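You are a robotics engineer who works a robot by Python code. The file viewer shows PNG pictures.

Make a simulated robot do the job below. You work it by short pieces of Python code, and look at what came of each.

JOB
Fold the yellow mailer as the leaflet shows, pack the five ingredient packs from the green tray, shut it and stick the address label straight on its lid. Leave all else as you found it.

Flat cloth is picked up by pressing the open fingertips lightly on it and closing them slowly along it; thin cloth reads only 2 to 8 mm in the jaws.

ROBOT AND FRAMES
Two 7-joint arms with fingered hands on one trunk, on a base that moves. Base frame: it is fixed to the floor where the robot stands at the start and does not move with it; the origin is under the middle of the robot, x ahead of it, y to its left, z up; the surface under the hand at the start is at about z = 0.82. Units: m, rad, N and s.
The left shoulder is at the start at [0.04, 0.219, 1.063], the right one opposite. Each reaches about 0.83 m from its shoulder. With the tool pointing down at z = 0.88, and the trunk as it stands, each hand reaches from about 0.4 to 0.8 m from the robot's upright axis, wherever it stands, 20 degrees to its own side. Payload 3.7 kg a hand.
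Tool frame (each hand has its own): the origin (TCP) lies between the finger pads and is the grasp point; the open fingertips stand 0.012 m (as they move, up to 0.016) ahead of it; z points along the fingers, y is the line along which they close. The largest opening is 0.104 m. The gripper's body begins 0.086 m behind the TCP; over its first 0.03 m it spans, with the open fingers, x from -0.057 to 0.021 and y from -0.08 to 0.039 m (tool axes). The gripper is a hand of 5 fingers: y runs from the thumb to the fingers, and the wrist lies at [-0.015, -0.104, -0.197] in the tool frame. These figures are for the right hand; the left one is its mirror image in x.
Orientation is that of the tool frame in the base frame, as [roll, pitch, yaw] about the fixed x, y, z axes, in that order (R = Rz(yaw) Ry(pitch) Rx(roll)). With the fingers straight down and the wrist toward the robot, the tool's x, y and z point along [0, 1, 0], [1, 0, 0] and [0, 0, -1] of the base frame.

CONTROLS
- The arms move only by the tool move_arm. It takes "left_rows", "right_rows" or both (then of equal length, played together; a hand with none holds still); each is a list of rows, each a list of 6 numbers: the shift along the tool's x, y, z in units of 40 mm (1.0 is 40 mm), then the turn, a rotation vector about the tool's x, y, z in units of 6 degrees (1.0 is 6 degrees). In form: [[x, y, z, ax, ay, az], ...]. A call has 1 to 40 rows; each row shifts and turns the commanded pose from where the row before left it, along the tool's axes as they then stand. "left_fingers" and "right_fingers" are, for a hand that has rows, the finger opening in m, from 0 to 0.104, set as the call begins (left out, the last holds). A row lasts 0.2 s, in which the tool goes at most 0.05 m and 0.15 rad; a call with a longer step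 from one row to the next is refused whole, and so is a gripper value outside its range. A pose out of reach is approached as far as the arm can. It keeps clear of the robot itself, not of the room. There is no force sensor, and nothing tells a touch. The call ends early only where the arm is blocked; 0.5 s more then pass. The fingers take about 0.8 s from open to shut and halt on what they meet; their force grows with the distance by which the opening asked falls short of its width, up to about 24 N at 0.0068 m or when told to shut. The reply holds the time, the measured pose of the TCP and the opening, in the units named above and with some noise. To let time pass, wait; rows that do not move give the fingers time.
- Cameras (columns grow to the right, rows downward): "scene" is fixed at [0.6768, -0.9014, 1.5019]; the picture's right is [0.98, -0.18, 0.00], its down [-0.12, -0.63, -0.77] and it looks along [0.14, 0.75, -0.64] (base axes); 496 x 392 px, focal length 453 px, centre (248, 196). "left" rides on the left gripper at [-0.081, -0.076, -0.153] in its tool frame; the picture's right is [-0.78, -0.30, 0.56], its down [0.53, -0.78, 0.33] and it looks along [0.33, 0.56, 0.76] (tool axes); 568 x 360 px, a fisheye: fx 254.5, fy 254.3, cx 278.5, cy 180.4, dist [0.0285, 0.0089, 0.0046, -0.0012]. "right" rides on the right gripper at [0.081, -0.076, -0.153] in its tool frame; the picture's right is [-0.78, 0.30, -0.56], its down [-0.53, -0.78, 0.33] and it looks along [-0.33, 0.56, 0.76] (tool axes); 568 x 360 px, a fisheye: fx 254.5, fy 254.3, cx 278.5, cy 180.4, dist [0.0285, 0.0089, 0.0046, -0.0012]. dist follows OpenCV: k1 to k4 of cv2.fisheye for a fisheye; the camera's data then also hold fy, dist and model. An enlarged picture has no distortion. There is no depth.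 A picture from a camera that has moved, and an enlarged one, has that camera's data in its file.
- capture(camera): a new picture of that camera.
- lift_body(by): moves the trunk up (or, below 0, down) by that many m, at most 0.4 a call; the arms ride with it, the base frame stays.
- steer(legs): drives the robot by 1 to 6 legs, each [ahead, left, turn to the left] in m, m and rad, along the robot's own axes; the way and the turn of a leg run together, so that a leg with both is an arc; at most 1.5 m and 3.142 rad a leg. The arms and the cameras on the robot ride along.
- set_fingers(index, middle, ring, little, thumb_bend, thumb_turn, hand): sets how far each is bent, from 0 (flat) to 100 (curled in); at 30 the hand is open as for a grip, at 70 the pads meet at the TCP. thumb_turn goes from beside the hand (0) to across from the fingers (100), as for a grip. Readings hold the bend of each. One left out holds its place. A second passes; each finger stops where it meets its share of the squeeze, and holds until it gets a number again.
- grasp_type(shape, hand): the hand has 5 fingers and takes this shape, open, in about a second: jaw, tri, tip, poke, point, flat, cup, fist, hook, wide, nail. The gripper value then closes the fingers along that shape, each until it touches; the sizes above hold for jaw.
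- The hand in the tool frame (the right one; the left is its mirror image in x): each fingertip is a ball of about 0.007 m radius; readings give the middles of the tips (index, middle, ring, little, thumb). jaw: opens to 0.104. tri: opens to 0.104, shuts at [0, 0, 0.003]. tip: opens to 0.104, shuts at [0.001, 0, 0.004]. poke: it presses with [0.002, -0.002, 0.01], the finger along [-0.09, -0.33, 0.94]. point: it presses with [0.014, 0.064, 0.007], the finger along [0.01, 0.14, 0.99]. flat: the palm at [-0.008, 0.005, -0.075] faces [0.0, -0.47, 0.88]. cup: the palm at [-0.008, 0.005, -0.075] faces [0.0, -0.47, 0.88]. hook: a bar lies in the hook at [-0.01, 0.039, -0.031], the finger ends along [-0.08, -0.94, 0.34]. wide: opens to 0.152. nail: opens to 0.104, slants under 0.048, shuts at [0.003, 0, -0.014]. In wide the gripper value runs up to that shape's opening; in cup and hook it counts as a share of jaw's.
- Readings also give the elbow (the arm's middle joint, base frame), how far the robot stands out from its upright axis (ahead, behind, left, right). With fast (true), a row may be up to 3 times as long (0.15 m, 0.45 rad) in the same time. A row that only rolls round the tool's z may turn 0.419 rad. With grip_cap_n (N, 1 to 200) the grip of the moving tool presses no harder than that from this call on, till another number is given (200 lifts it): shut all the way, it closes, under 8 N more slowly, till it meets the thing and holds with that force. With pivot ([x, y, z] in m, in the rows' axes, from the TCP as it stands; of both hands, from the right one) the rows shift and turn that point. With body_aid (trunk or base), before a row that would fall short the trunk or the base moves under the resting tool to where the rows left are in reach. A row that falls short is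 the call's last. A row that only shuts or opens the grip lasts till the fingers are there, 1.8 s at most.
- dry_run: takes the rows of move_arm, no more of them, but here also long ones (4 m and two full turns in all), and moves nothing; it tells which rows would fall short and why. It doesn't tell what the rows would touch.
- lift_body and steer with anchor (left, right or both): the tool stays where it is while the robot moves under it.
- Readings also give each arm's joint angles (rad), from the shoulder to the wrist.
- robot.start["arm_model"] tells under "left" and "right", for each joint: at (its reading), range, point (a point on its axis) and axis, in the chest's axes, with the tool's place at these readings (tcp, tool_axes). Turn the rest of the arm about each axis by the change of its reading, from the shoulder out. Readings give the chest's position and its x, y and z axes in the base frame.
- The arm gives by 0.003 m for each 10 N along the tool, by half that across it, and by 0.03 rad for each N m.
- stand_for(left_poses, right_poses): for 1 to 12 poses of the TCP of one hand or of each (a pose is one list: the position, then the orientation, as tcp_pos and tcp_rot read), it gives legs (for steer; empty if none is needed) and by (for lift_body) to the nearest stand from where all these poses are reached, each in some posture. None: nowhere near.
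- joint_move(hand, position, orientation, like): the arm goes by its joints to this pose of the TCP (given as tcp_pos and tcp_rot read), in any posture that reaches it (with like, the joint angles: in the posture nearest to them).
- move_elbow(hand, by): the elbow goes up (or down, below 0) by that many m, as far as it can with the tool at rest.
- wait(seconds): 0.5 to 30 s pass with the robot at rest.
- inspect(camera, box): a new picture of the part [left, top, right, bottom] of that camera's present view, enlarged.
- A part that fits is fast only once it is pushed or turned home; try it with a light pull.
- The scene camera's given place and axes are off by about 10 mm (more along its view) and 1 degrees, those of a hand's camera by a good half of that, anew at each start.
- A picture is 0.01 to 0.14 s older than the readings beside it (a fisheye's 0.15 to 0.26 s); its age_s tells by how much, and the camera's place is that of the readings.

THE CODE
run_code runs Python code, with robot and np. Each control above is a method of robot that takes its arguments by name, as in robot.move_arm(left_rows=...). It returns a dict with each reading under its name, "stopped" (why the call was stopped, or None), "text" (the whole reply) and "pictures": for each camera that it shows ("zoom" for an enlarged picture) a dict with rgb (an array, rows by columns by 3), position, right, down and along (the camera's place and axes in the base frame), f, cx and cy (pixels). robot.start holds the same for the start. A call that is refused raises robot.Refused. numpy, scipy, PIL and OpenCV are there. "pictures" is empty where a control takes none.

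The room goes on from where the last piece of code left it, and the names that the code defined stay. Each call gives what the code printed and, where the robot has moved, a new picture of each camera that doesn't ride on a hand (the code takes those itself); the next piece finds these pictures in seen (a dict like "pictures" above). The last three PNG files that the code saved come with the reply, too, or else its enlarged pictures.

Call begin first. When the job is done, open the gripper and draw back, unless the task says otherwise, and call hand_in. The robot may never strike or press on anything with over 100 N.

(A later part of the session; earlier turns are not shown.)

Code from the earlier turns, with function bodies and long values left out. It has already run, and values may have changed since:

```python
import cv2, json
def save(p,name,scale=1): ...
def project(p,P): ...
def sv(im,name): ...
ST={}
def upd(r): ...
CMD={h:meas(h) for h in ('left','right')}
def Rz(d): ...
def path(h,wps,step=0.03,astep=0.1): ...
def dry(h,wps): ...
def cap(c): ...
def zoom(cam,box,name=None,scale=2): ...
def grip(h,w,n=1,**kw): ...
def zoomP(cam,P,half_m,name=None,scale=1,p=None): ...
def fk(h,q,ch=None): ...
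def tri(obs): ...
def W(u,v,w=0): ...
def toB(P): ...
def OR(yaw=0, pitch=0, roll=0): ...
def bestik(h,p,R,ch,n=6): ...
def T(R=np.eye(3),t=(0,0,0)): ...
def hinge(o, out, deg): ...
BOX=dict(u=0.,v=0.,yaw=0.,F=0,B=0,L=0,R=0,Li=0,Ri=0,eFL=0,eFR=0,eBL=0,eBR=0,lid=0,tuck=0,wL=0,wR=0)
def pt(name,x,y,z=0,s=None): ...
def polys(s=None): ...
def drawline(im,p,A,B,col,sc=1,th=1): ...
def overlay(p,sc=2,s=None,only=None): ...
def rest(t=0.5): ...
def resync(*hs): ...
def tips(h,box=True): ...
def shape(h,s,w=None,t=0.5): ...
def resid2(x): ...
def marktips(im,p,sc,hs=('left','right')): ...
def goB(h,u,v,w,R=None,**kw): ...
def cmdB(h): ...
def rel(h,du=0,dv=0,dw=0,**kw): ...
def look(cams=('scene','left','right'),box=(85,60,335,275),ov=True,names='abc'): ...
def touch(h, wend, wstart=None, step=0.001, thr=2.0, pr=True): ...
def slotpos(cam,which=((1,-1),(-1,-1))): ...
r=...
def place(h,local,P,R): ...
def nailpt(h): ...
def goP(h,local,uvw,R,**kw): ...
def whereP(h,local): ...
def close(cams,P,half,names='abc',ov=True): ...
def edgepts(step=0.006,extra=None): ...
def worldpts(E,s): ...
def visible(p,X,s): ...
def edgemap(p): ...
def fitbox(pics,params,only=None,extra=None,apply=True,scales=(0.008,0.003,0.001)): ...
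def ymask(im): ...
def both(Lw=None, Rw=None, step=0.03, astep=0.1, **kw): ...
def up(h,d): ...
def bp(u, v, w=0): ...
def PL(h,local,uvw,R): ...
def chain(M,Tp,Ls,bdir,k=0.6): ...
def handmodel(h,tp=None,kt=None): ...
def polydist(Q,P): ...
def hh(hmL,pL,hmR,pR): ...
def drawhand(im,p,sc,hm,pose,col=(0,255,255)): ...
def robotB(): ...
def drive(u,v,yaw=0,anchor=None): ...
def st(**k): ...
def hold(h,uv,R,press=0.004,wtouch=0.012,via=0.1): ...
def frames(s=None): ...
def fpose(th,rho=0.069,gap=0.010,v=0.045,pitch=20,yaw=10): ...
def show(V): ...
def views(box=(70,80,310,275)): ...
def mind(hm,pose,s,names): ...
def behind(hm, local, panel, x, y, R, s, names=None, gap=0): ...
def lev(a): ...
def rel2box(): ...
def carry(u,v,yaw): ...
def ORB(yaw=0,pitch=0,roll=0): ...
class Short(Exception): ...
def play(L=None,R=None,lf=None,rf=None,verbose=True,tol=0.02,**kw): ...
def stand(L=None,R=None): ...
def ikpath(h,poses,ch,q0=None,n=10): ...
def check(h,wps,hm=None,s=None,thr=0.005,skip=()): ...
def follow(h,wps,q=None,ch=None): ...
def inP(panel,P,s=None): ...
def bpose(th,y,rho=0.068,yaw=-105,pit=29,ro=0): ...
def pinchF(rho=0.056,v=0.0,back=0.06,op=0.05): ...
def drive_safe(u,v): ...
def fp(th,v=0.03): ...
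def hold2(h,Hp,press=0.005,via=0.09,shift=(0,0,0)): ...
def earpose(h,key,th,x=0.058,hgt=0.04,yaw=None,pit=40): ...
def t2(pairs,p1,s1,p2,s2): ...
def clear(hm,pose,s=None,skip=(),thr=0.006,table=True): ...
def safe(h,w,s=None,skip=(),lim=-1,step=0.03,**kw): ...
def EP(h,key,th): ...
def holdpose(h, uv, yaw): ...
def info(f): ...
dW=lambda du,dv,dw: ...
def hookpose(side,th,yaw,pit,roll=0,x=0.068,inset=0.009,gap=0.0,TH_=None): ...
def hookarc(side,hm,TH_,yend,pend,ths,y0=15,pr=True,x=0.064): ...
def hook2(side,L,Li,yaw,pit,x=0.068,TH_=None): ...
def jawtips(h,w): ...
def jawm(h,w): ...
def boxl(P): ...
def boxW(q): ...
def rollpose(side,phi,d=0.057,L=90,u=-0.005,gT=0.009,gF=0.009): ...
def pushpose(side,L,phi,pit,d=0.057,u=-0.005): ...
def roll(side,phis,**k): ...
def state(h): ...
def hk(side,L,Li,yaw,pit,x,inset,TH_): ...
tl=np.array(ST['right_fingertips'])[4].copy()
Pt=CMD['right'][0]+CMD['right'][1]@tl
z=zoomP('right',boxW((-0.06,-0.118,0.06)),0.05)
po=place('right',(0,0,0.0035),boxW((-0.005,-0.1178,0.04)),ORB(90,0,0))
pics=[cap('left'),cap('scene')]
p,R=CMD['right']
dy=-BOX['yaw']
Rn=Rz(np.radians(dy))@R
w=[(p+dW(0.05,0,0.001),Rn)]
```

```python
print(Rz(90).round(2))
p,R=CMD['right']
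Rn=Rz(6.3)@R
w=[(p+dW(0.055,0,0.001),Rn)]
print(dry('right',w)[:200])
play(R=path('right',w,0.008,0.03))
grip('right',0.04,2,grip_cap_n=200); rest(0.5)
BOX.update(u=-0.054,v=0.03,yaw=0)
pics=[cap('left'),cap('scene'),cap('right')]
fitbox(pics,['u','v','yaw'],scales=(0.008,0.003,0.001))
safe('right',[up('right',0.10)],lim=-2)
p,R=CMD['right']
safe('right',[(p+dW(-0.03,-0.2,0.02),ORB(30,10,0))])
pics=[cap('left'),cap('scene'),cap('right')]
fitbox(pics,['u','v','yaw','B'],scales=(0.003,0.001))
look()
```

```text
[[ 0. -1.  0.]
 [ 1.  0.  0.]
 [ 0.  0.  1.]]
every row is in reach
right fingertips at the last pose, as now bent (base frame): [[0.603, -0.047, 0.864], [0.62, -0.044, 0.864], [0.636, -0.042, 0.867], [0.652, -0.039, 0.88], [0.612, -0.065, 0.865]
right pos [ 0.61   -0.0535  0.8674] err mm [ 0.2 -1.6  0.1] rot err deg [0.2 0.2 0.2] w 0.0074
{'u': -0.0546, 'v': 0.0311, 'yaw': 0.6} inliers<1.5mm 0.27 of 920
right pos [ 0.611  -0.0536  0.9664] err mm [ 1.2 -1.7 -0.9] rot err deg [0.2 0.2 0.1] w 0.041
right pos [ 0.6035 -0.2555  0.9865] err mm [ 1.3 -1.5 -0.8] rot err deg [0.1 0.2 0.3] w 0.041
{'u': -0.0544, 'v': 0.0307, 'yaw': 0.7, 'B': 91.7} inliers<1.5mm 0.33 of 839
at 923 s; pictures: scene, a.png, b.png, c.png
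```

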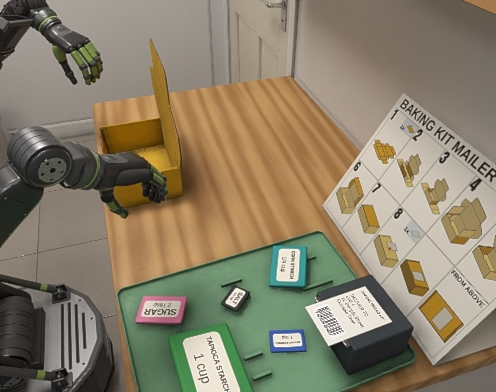

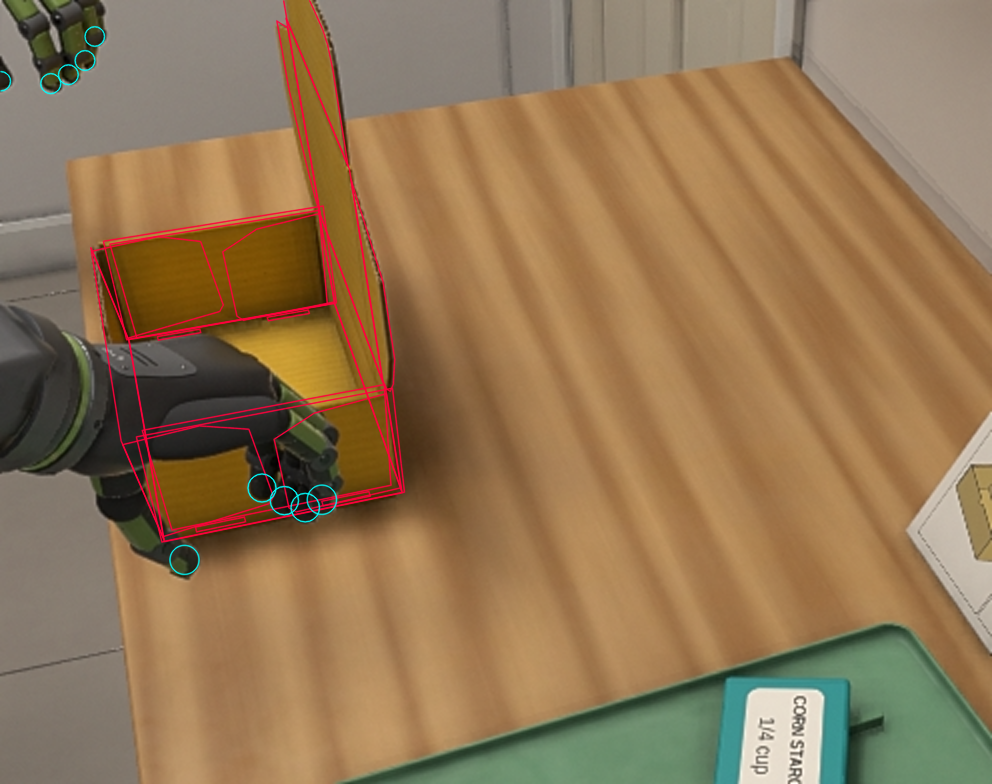

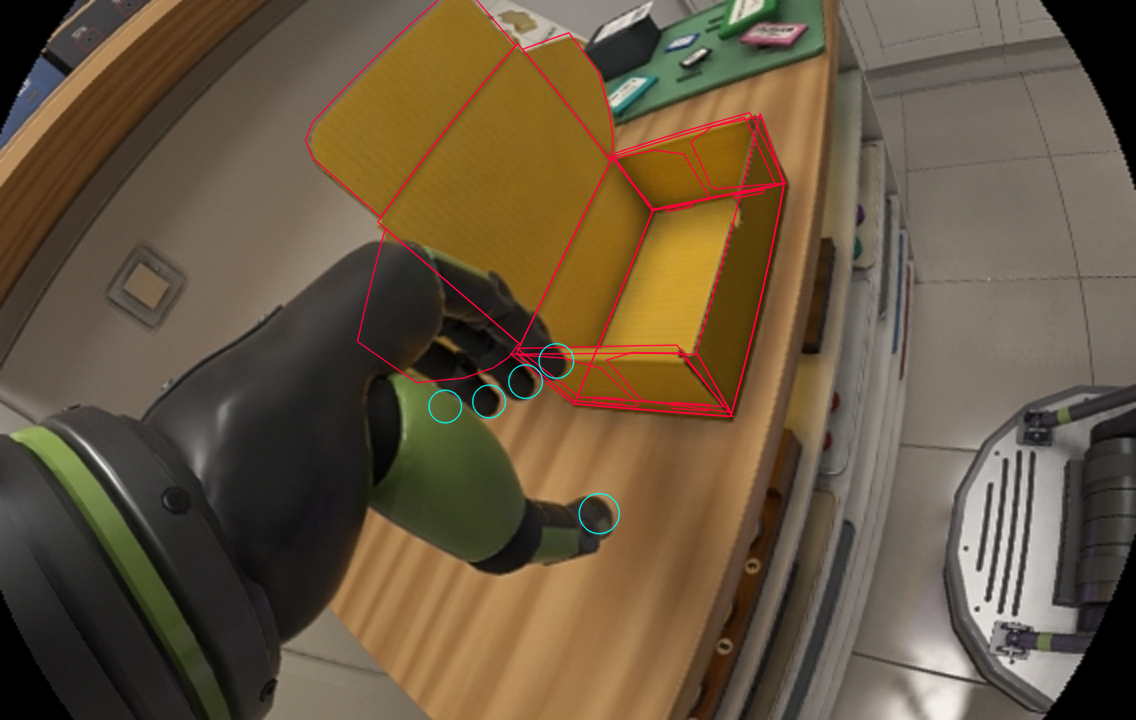

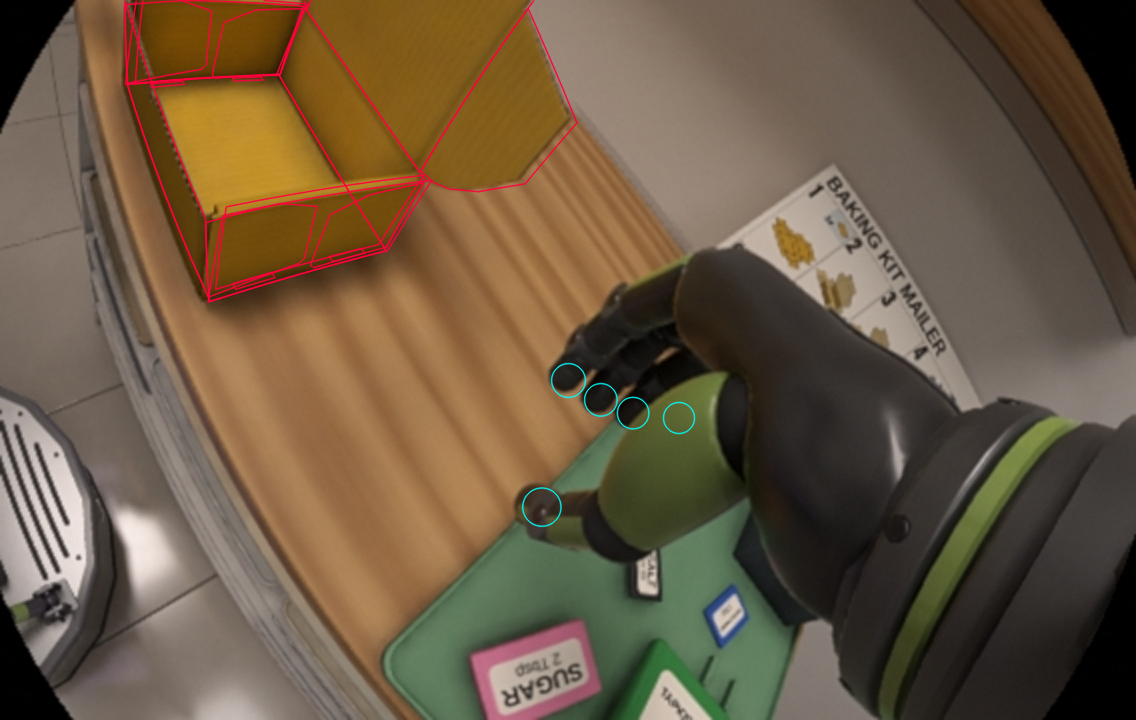

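```python
rel('left',du=-0.08,dw=0.02,dv=0.05)
rel('right',dw=0.04)
print(cmdB('left'),cmdB('right'))
drive_safe(-0.53,-0.2)
print(cmdB('left'),cmdB('right'))
safe('right',[PL('right',(0,0,0),(-0.12,-0.62,0.15),OR(0,-10,0))])
p1=cap('right'); save(p1,'a.png'); print(toB(p1['position']))
safe('right',[PL('right',(0,0,0),(0.0,-0.62,0.20),OR(0,-15,0))])
p2=cap('right'); save(p2,'b.png'); print(toB(p2['position']))
ps=zoom('scene',(100,210,430,392),'c.png',2)
```

```text
left pos [0.3868 0.3008 1.0143] err mm [-2.2  2.1 -0.5] rot err deg [-0.1 -0.1 -0.1] w 0.0498
right pos [ 0.6038 -0.2558  1.0272] err mm [ 1.6 -1.8 -0.1] rot err deg [0.  0.2 0.2] w 0.041
[-0.2406  0.2905  0.192 ] [-0.0901 -0.2825  0.2045]
drive None [-0.5327 -0.1972] 0.03584384624107795
[-0.2433  0.0556  0.1917] [-0.0916 -0.5245  0.2033]
right hand would fall short: row 1 (row 1: joint 6, 7 at its end (1 is at the shoulder); short by 0.044 m and 0.262 rad; another posture of the arm reaches the last pose; with body_aid the robot looks for a place from which the rows are in reach)
right fingertips at the last pose, as now bent (base 
Traceback (most recent call last):
  File "code123", line 6, in <module>
    safe('right',[PL('right',(0,0,0),(-0.12,-0.62,0.15),OR(0,-10,0))])
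    ~~~~^^^^^^^^^^^^^^^^^^^^^^^^^^^^^^^^^^^^^^^^^^^^^^^^^^^^^^^^^^^^^^
  File "code74", line 15, in safe
    if any(v<lim for v in c.values()) or not t.startswith('every'): print(t[:300]); raise Short()
                                                                                    ^^^^^^^^^^^^^
Short
at 929 s; pictures: scene
```

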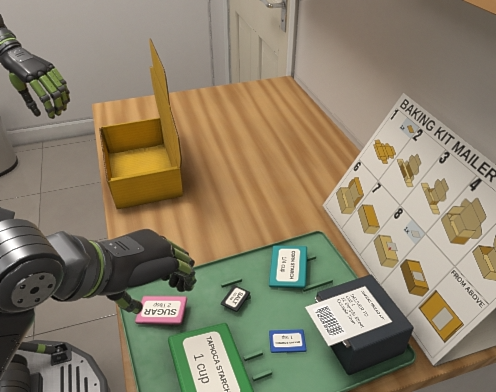

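```python
p0=cap('right'); save(p0,'a.png'); print(toB(p0['position']))
for a in [((-0.06,-0.66,0.14),(10,5,0)),((0.0,-0.66,0.16),(0,5,0)),((-0.03,-0.68,0.15),(-10,10,0))]:
    print(a,dry('right',[PL('right',(0,0,0),a[0],OR(*a[1]))])[:150])
safe('right',[PL('right',(0,0,0),(0.0,-0.66,0.16),OR(0,5,0))])
p1=cap('right'); save(p1,'b.png'); print(toB(p1['position']))
pl=cap('left'); save(pl,'c.png')
```

```text
[-0.2291 -0.5102  0.3424]
((-0.06, -0.66, 0.14), (10, 5, 0)) every row is in reach
right fingertips at the last pose, as now bent (base frame): [[0.698, -0.612, 0.961], [0.703, -0.629, 0.961], [0.708, -0.644, 0.
((0.0, -0.66, 0.16), (0, 5, 0)) every row is in reach
right fingertips at the last pose, as now bent (base frame): [[0.76, -0.61, 0.981], [0.762, -0.627, 0.981], [0.764, -0.643, 0.98
((-0.03, -0.68, 0.15), (-10, 10, 0)) every row is in reach
right fingertips at the last pose, as now bent (base frame): [[0.733, -0.638, 0.974], [0.732, -0.655, 0.974], [0.731, -0.671, 0.
right pos [ 0.7329 -0.6191  0.9827] err mm [-0.9  0.  -0.1] rot err deg [-0.1  0.1 -0.2] w 0.041
[-0.0994 -0.5772  0.3075]
at 931 s; pictures: scene, a.png, b.png, c.png
```

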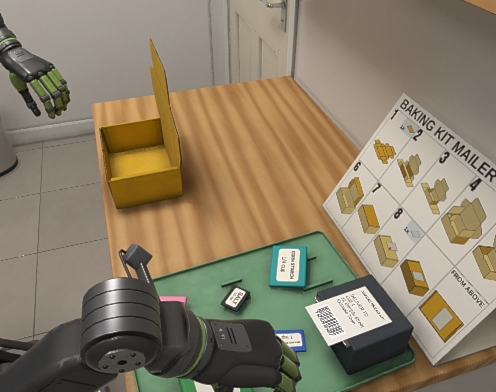

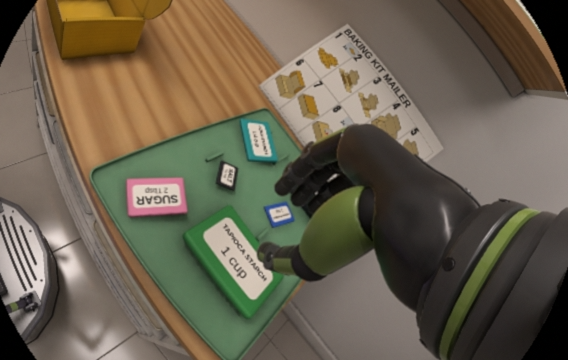

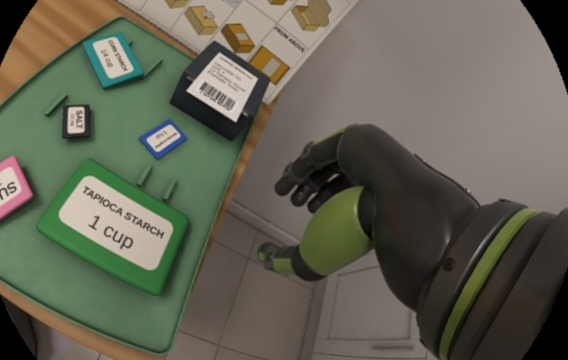

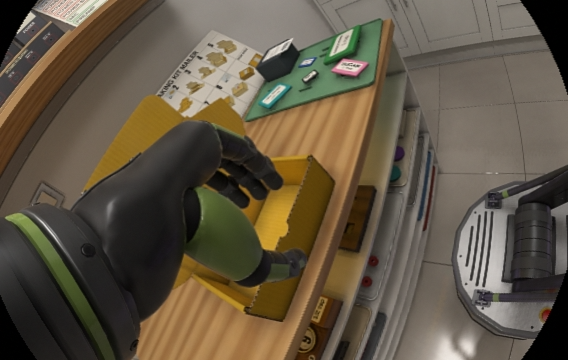

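```python
zA=zoomP('right',W(-0.03,-0.55,0.015),0.115); sv(cv2.resize(zA['rgb'],None,fx=1.8,fy=1.8,interpolation=cv2.INTER_CUBIC),'a.png')
zA2=zoomP('right',W(0.08,-0.46,0.015),0.11); 
zA3=zoomP('right',W(-0.08,-0.41,0.015),0.07); zA4=zoomP('right',W(0.17,-0.385,0.015),0.08)
zA5=zoomP('right',W(0.05,-0.425,0.01),0.045); zA6=zoomP('right',W(0.10,-0.53,0.01),0.045)
safe('right',[PL('right',(0,0,0),(-0.13,-0.66,0.10),OR(10,25,0))])
zB=zoomP('right',W(-0.03,-0.55,0.015),0.115); sv(cv2.resize(zB['rgb'],None,fx=1.8,fy=1.8,interpolation=cv2.INTER_CUBIC),'b.png')
print(toB(zB['position']),zA['rgb'].shape,zB['rgb'].shape)
zB3=zoomP('right',W(-0.08,-0.41,0.015),0.07)
save(cap('right'),'c.png')
```

```text
right pos [ 0.6049 -0.6331  0.9225] err mm [ 0.3  0.5 -0.3] rot err deg [-0.1  0.1 -0.2] w 0.041
[-0.2856 -0.6026  0.2056] (568, 568, 3) (568, 568, 3)
at 934 s; pictures: scene, a.png, b.png, c.png
```

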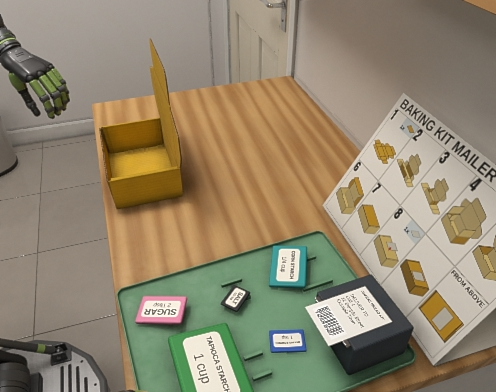

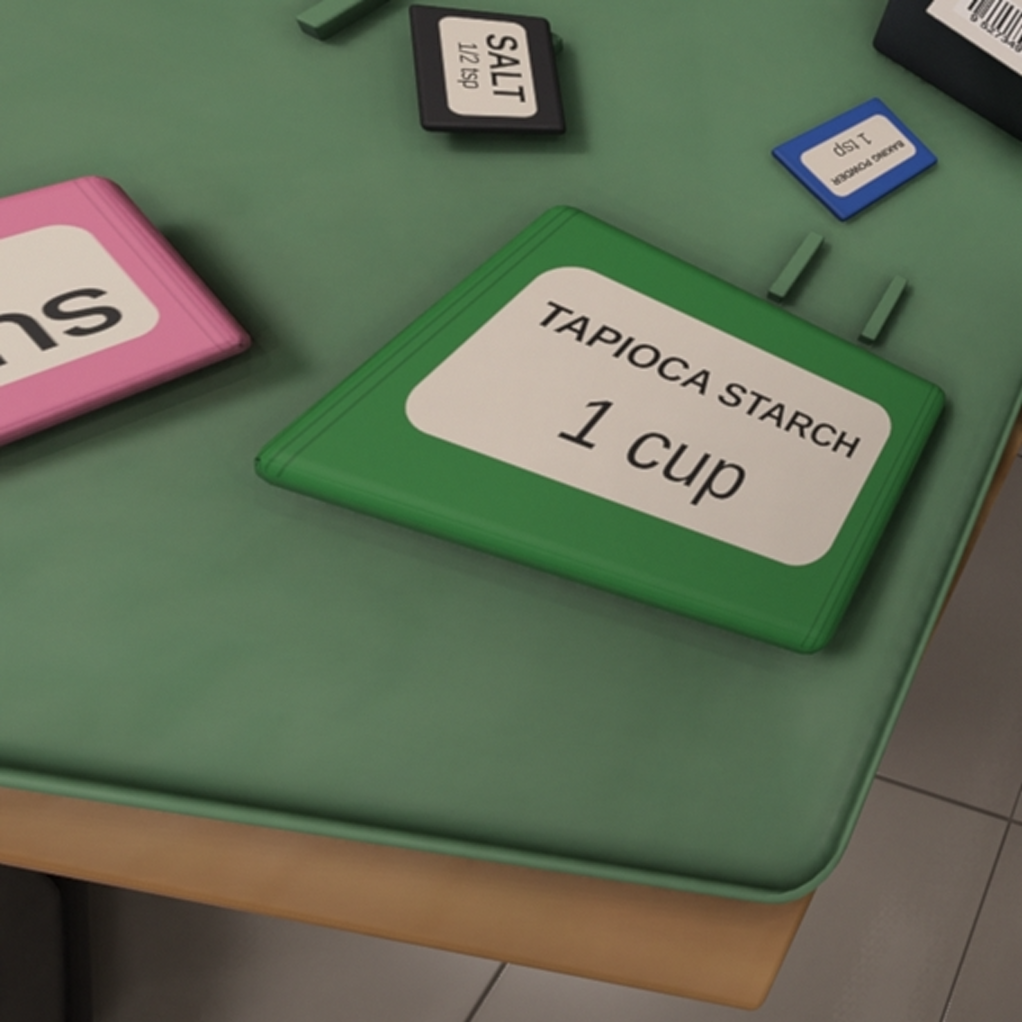

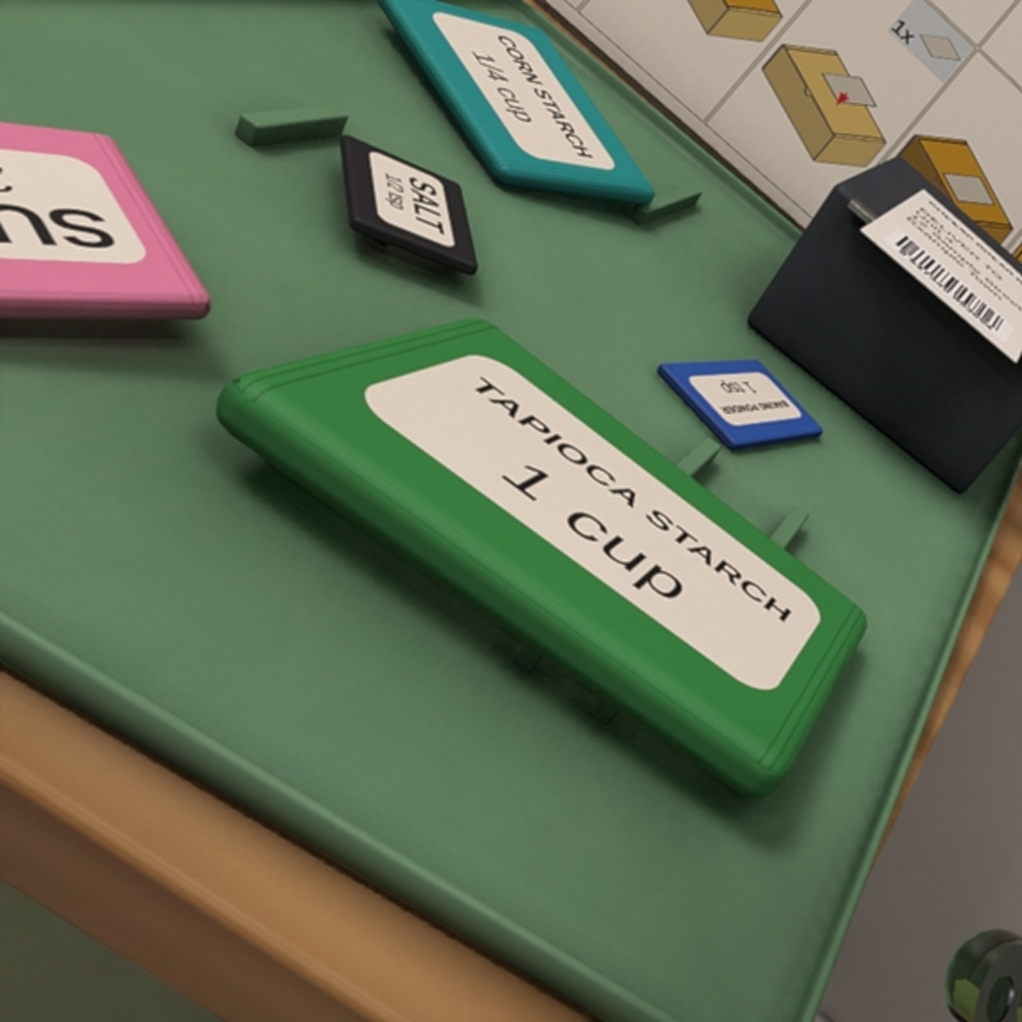

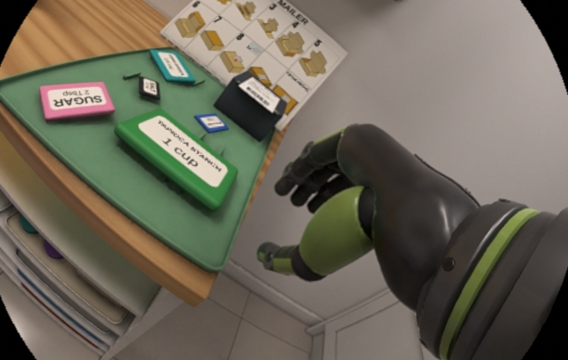

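```python
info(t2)
print('tapioca'); r=t2([((258,463),(222,392)),((562,207),(487,322)),((945,392),(864,620)),((820,648),(768,786)),((546,302),(492,378)),((860,438),(793,612)),((560,437),(503,480)),((694,502),(640,597))],zA,1.8,zB,1.8); print(r)
print('salt'); r=t2([((410,6),(341,138)),((547,20),(459,183)),((565,127),(476,266)),((422,122),(350,221))],zA,1.8,zB,1.8)
print('powder'); r=t2([((772,152),(659,365)),((877,98),(755,360)),((937,158),(821,430)),((843,216),(733,444))],zA,1.8,zB,1.8)
print('sugar'); r=t2([((98,178),(108,135)),((250,343),(210,305))],zA,1.8,zB,1.8)
print('ribs'); r=t2([((815,234),(715,442)),((775,292),(684,466)),((902,279),(802,513)),((868,335),(778,538))],zA,1.8,zB,1.8)
sv(cv2.resize(zA3['rgb'],None,fx=1.5,fy=1.5,interpolation=cv2.INTER_CUBIC),'a.png');sv(cv2.resize(zB3['rgb'],None,fx=1.5,fy=1.5,interpolation=cv2.INTER_CUBIC),'b.png');sv(cv2.resize(zA4['rgb'],None,fx=1.5,fy=1.5,interpolation=cv2.INTER_CUBIC),'c.png')
```

```text
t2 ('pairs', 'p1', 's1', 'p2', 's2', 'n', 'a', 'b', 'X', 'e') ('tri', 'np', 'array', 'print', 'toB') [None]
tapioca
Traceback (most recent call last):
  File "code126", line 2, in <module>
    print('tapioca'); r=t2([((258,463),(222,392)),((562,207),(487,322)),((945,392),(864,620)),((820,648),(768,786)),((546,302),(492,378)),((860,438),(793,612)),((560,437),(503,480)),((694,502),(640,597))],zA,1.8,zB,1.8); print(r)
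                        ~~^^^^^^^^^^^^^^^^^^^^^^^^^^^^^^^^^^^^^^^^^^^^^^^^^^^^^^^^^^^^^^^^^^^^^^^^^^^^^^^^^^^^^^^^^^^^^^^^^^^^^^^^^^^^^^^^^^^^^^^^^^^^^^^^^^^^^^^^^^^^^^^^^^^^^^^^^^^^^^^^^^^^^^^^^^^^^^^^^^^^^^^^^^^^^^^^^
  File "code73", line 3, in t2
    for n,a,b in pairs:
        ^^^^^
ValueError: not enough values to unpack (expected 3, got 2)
at 934 s; pictures: none, as the robot has not moved
```

```python
def T2(pairs,p1,s1,p2,s2):
    out=[]
    for a,b in pairs:
        X,e=tri([(p1,(np.array(a)+0.5)/s1-0.5),(p2,(np.array(b)+0.5)/s2-0.5)])
        out.append(toB(X)); print('  ',np.round(toB(X),4),np.round(e,4))
    return np.array(out)
print('tapioca'); Qt=T2([((258,463),(222,392)),((562,207),(487,322)),((945,392),(864,620)),((820,648),(768,786)),((546,302),(492,378)),((860,438),(793,612)),((560,437),(503,480)),((694,502),(640,597))],zA,1.8,zB,1.8)
print('salt'); Qs=T2([((410,6),(341,138)),((547,20),(459,183)),((565,127),(476,266)),((422,122),(350,221))],zA,1.8,zB,1.8)
print('powder'); Qp=T2([((772,152),(659,365)),((877,98),(755,360)),((937,158),(821,430)),((843,216),(733,444))],zA,1.8,zB,1.8)
print('sugar'); T2([((98,178),(108,135)),((250,343),(210,305))],zA,1.8,zB,1.8)
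print('ribs'); T2([((815,234),(715,442)),((775,292),(684,466)),((902,279),(802,513)),((868,335),(778,538))],zA,1.8,zB,1.8)
for Q in (Qt[:4],Qs,Qp): print(np.round(np.linalg.norm(Q-np.roll(Q,1,0),axis=1),4))
sv(cv2.resize(zA3['rgb'],None,fx=1.5,fy=1.5,interpolation=cv2.INTER_CUBIC),'a.png');sv(cv2.resize(zB3['rgb'],None,fx=1.5,fy=1.5,interpolation=cv2.INTER_CUBIC),'b.png');sv(cv2.resize(zA4['rgb'],None,fx=1.5,fy=1.5,interpolation=cv2.INTER_CUBIC),'c.png')
```

```text
tapioca
   [-0.0814 -0.4756  0.0223] [0.2 0.2]
   [ 0.016  -0.4746  0.018 ] [0.6 0.6]
   [ 0.0242 -0.6165  0.0147] [0.3 0.3]
   [-0.0754 -0.621   0.0216] [0.4 0.4]
   [-0.0163 -0.4953  0.0252] [1.2 1.2]
   [-0.0103 -0.5973  0.0227] [0.3 0.3]
   [-0.0498 -0.5233  0.0259] [0. 0.]
   [-0.0512 -0.5652  0.0244] [1.1 1.1]
salt
   [ 0.0555 -0.395   0.0125] [0. 0.]
   [ 0.0772 -0.4218  0.0156] [0.5 0.5]
   [ 0.044  -0.4532  0.0141] [0.3 0.3]
   [ 0.0215 -0.4265  0.012 ] [0.1 0.1]
powder
   [ 0.0848 -0.5045  0.0067] [0.4 0.4]
   [ 0.1418 -0.52    0.0062] [0.6 0.6]
   [ 0.1316 -0.5582  0.0061] [0.4 0.4]
   [ 0.0766 -0.5422  0.0054] [0.1 0.1]
sugar
   [-0.0372 -0.4038  0.0251] [0.3 0.3]
   [-0.0573 -0.4515  0.0196] [0.4 0.4]
ribs
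   [ 0.0591 -0.5394  0.0112] [0.4 0.4]
   [ 0.0267 -0.5421  0.0156] [0.1 0.1]
   [ 0.0625 -0.5772  0.0095] [0.1 0.1]
   [ 0.0298 -0.5785  0.015 ] [0.3 0.3]
[0.1455 0.0975 0.1422 0.1   ]
[0.0464 0.0346 0.0458 0.035 ]
[0.0385 0.0591 0.0396 0.0572]
at 934 s; pictures: a.png, b.png, c.png
```

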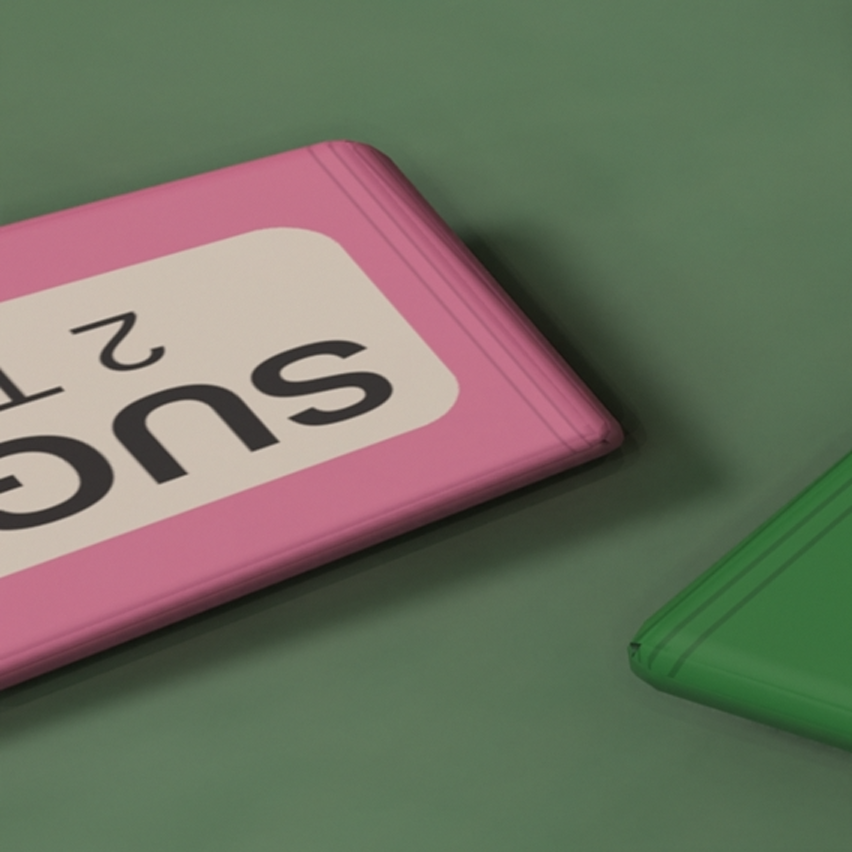

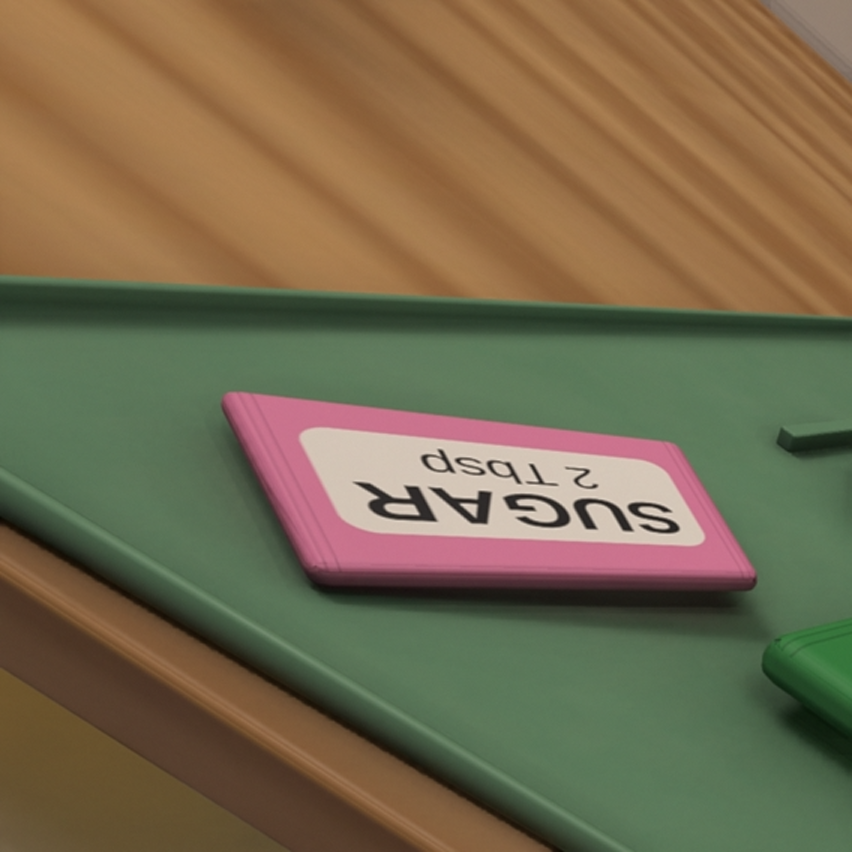

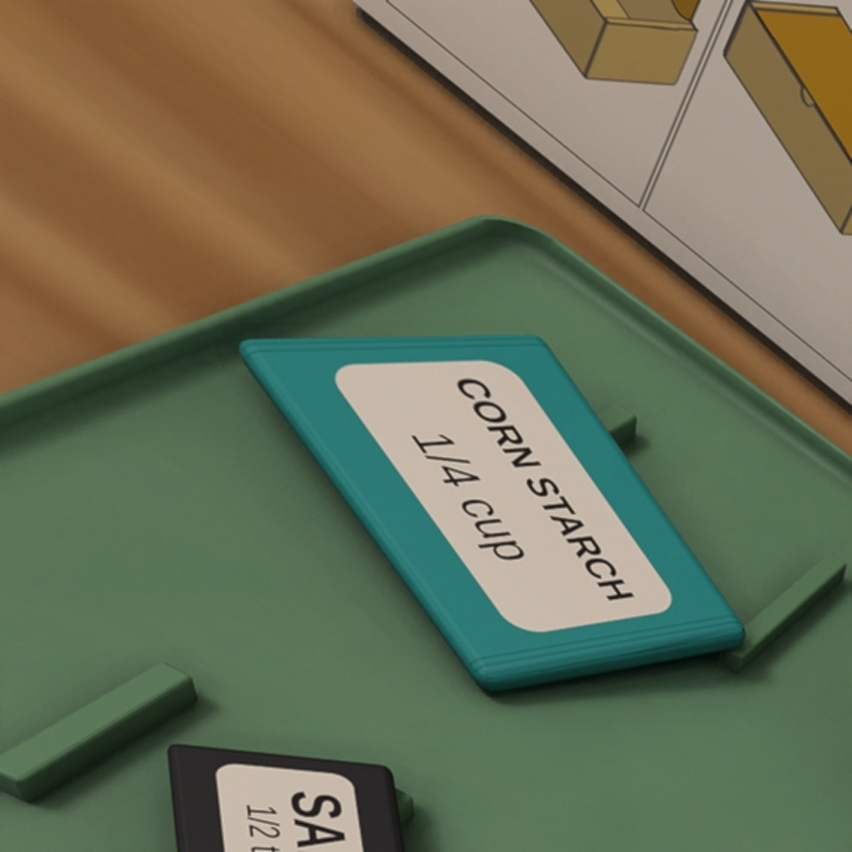

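```python
safe('left',[PL('left',(0,0,0),(-0.2,0.27,0.19),OR(-30,20,0))])
shape('right','wide',0.124,1.0)
print(np.array(ST['right_fingertips']),ST['right_grip_width'])
TW=np.array(ST['right_fingertips']); mW=np.array([0,0,(TW[0,2]+TW[1,2])/4+TW[4,2]/2])
Rg=OR(1.5,-2,0)
G1=PL('right',mW,(-0.031,-0.509,0.0175),Rg)
above=(G1[0]+[0,0,0.06],Rg)
Pb=place('right',(0,0,0.0035),boxW((-0.002,0.038,0.008)),ORB(0,-1,0))
print(dry('right',[above,G1,(G1[0]+[0,0,0.13],Rg),(Pb[0]+[0,0,0.13],Pb[1]),Pb])[:300])
print(clear(jawm('right',0.104),Pb,thr=0.008))
```

```text
left pos [0.4307 0.2821 1.0117] err mm [-0.9 -0.8 -1.1] rot err deg [-0.1  0.1 -0.3] w 0.0498
[[ 0.0054  0.0681 -0.0033]
 [-0.0112  0.0698 -0.0019]
 [-0.0272  0.0688 -0.0062]
 [-0.0429  0.0675 -0.0252]
 [ 0.0001 -0.0693 -0.004 ]] 0.124
right hand would fall short: row 3, 4, 5 (row 3: joint 5, 7 at its end (1 is at the shoulder); short by 0.022 m and 0.017 rad; no clear posture reaches the last pose from here; it does with the base 0.071 m ahead and 0.071 to the left; it does with the tool turned by [0.262, 0.035, 0.0] rad about th
{'middle3-base': -0.9, 'ring3-base': 3.7, 'index3-base': 1.2, 'thumb3-base': 1.8, 'middle3-B': 6.1, 'middle1-B': 4.8, 'middle2-B': 5.3, 'middle3-table': 1.1, 'ring3-table': 5.7, 'index3-table': 3.2, 'thumb3-table': 3.8}
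at 940 s; pictures: scene
```

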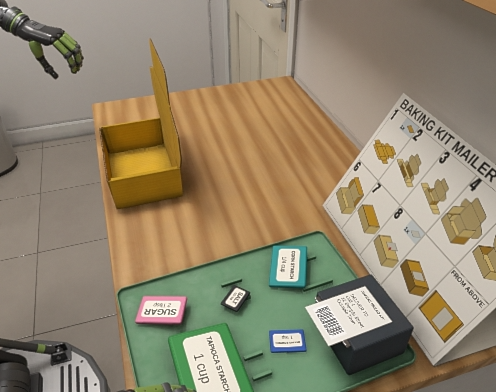

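```python
upd(robot.lift_body(by=0.055)); resync('left','right'); print(ST['chest position'],ST['trunk travel left (down, up)'])
grip('right',0.12,2)
G1=PL('right',(0,0,0.003),(-0.031,-0.509,0.0175),Rg)
above=(G1[0]+[0,0,0.035],Rg)
print(dry('right',[above,G1,(G1[0]+[0,0,0.05],Rg),(G1[0]+[0,0,0.13],OR(0,10,0))])[:200])
safe('right',[(G1[0]+[0,0,0.08],OR(1.5,5,0)),above])
print(tips('right'))
def drawpts(p,pts,sc=1.6,name='a.png',col=(255,0,0)):
    im=cv2.resize(p['rgb'],None,fx=sc,fy=sc,interpolation=cv2.INTER_CUBIC)
    uv=project(p,np.array([W(*q) for q in pts]))
    for x,y in uv: cv2.circle(im,(int((x+.5)*sc),int((y+.5)*sc)),4,col,1)
    marktips(im,p,sc); sv(im,name)
z=zoomP('right',W(-0.03,-0.51,0.02),0.1); drawpts(z,Qt[:4],name='a.png')
z=zoomP('scene',W(-0.03,-0.51,0.03),0.1); drawpts(z,Qt[:4],name='b.png')
```

```text
[0.1545, -0.2166, 1.2254] [-0.464, 0.007]
every row is in reach
right fingertips at the last pose, as now bent (base frame): [[0.749, -0.46, 0.985], [0.752, -0.477, 0.985], [0.753, -0.493, 0.99], [0.75, -0.509, 1.009], [0.619, -0.481, 0.964]]
right pos [ 0.6852 -0.4733  0.8764] err mm [-1.1 -0.8 -1.9] rot err deg [-0.  -0.1  0.2] w 0.1186
[[ 0.0342 -0.5018  0.0526]
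 [ 0.0351 -0.519   0.0517]
 [ 0.0363 -0.5343  0.0568]
 [ 0.0354 -0.5502  0.0758]
 [-0.0988 -0.5111  0.0583]]
at 947 s; pictures: scene, a.png, b.png
```

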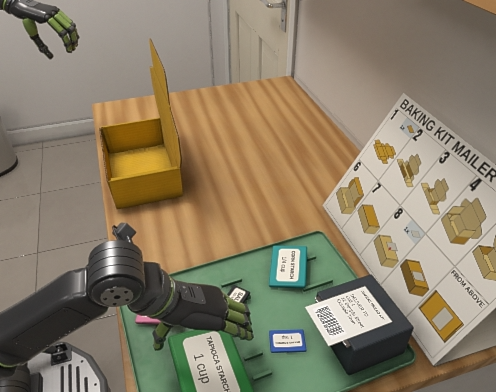

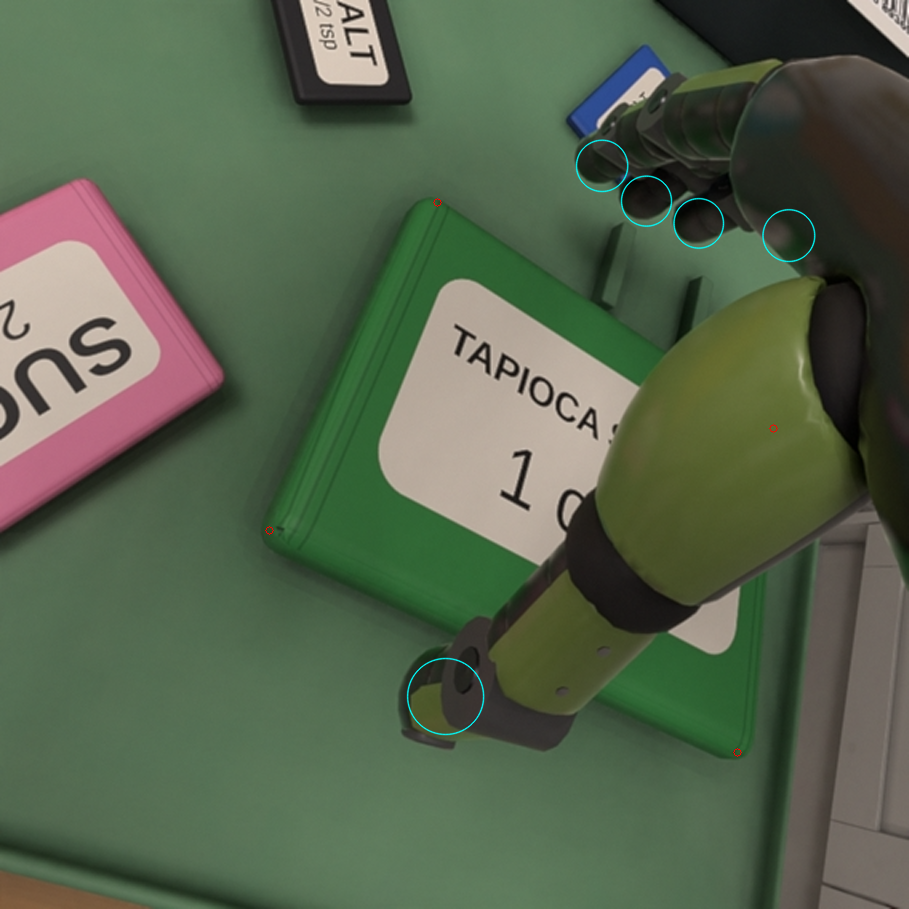

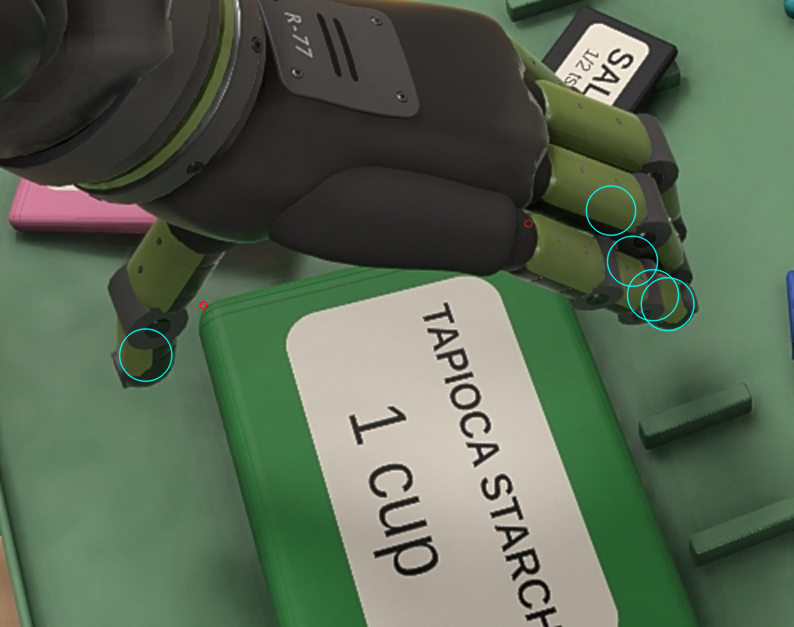

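```python
G1=PL('right',(0,0,0.003),(-0.030,-0.510,0.0165),Rg)
play(R=path('right',[G1],0.008)); print(tips('right'))
grip('right',0.0,3,grip_cap_n=16); rest(0.5); print(ST['right_grip_width']); print(tips('right'))
rel('right',dw=0.03,step=0.008)
print(ST['right_grip_width'])
z=zoomP('right',W(-0.03,-0.51,0.04),0.1); drawpts(z,Qt[:4]+[0,0,0.03],name='a.png')
z=zoomP('scene',W(-0.03,-0.51,0.04),0.1); drawpts(z,Qt[:4]+[0,0,0.03],name='b.png')
```

```text
right pos [ 0.6854 -0.4737  0.8414] err mm [-2.  -0.3 -0.9] rot err deg [-0.  -0.1  0.2] w 0.1186
[[ 0.0343 -0.5023  0.0176]
 [ 0.0353 -0.5195  0.0167]
 [ 0.0364 -0.5348  0.0218]
 [ 0.0355 -0.5506  0.0408]
 [-0.0987 -0.5114  0.0233]]
0.1024
[[ 0.0238 -0.5034  0.0137]
 [ 0.0233 -0.521   0.0136]
 [ 0.0251 -0.5377  0.017 ]
 [ 0.0225 -0.5522  0.034 ]
 [-0.0917 -0.5132  0.0201]]
right pos [ 0.6827 -0.474   0.8721] err mm [-4.7 -0.6 -0.2] rot err deg [-0.1  0.3  0.1] w 0.0863
0.0863
at 952 s; pictures: scene, a.png, b.png
```

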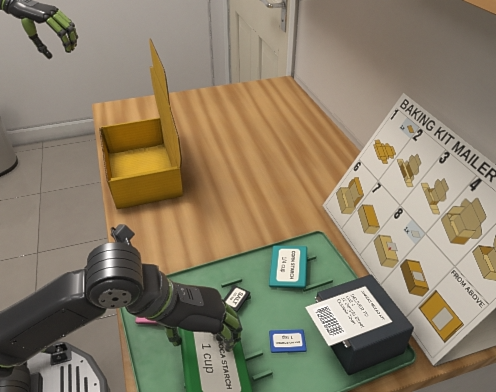

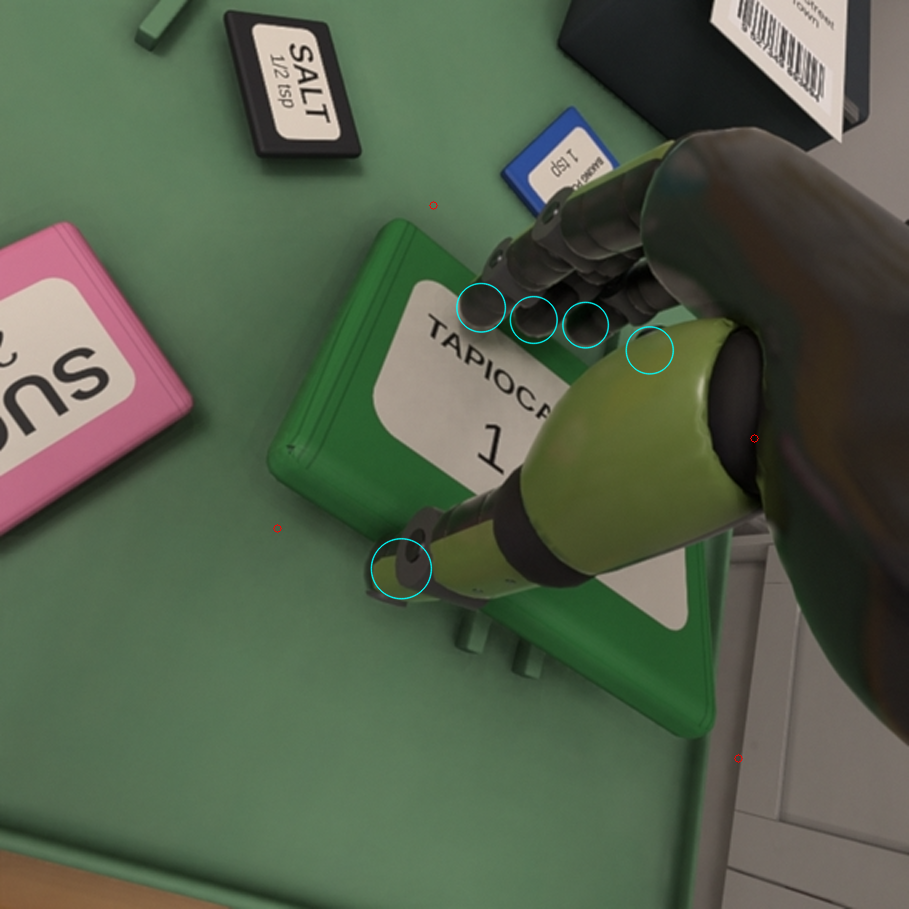

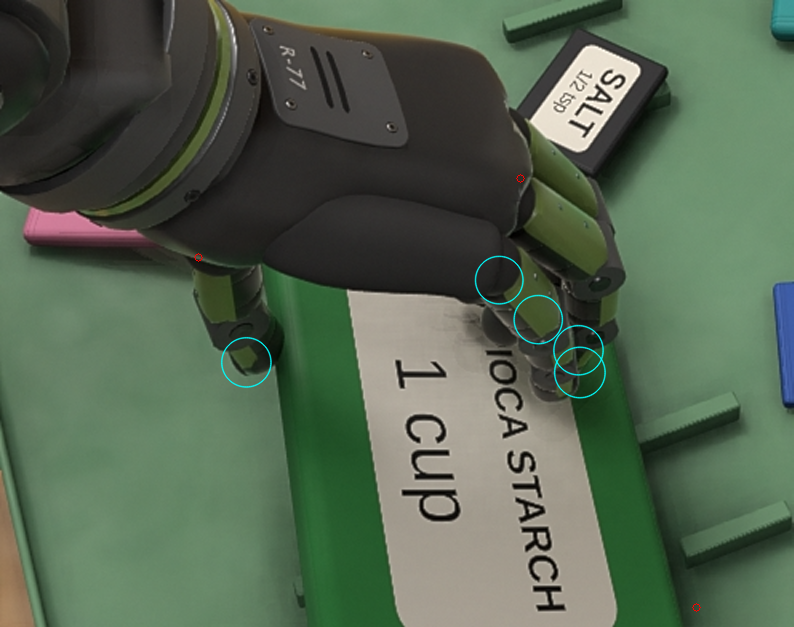

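```python
print(tips('right'))
rel('right',dw=-0.018,step=0.004)
grip('right',0.125,3); rest(0.5)
rel('right',dw=0.05)
print(tips('right'))
zC=zoomP('right',W(-0.03,-0.51,0.02),0.1); drawpts(zC,Qt[:4],name='a.png')
zS=zoomP('scene',W(-0.03,-0.53,0.02),0.1); drawpts(zS,Qt[:4],name='b.png')
pl=zoomP('left',W(-0.03,-0.48,0.02),0.1); drawpts(pl,Qt[:4],name='c.png')
```

```text
[[ 0.0016 -0.5032  0.0418]
 [ 0.0088 -0.5201  0.0429]
 [ 0.0164 -0.5356  0.0466]
 [ 0.0125 -0.5508  0.0602]
 [-0.0742 -0.5092  0.0448]]
right pos [ 0.6802 -0.473   0.8601] err mm [-7.2  0.4  5.8] rot err deg [ 0.4 -0.5  0.2] w 0.0434
right pos [ 0.6862 -0.4741  0.9041] err mm [-1.2 -0.7 -0.2] rot err deg [ 0.  -0.1  0.2] w 0.1255
[[ 0.038  -0.5026  0.0831]
 [ 0.0393 -0.5192  0.0809]
 [ 0.0401 -0.5364  0.0842]
 [ 0.0378 -0.5515  0.1041]
 [-0.1013 -0.5128  0.0882]]
at 958 s; pictures: scene, a.png, b.png, c.png
```

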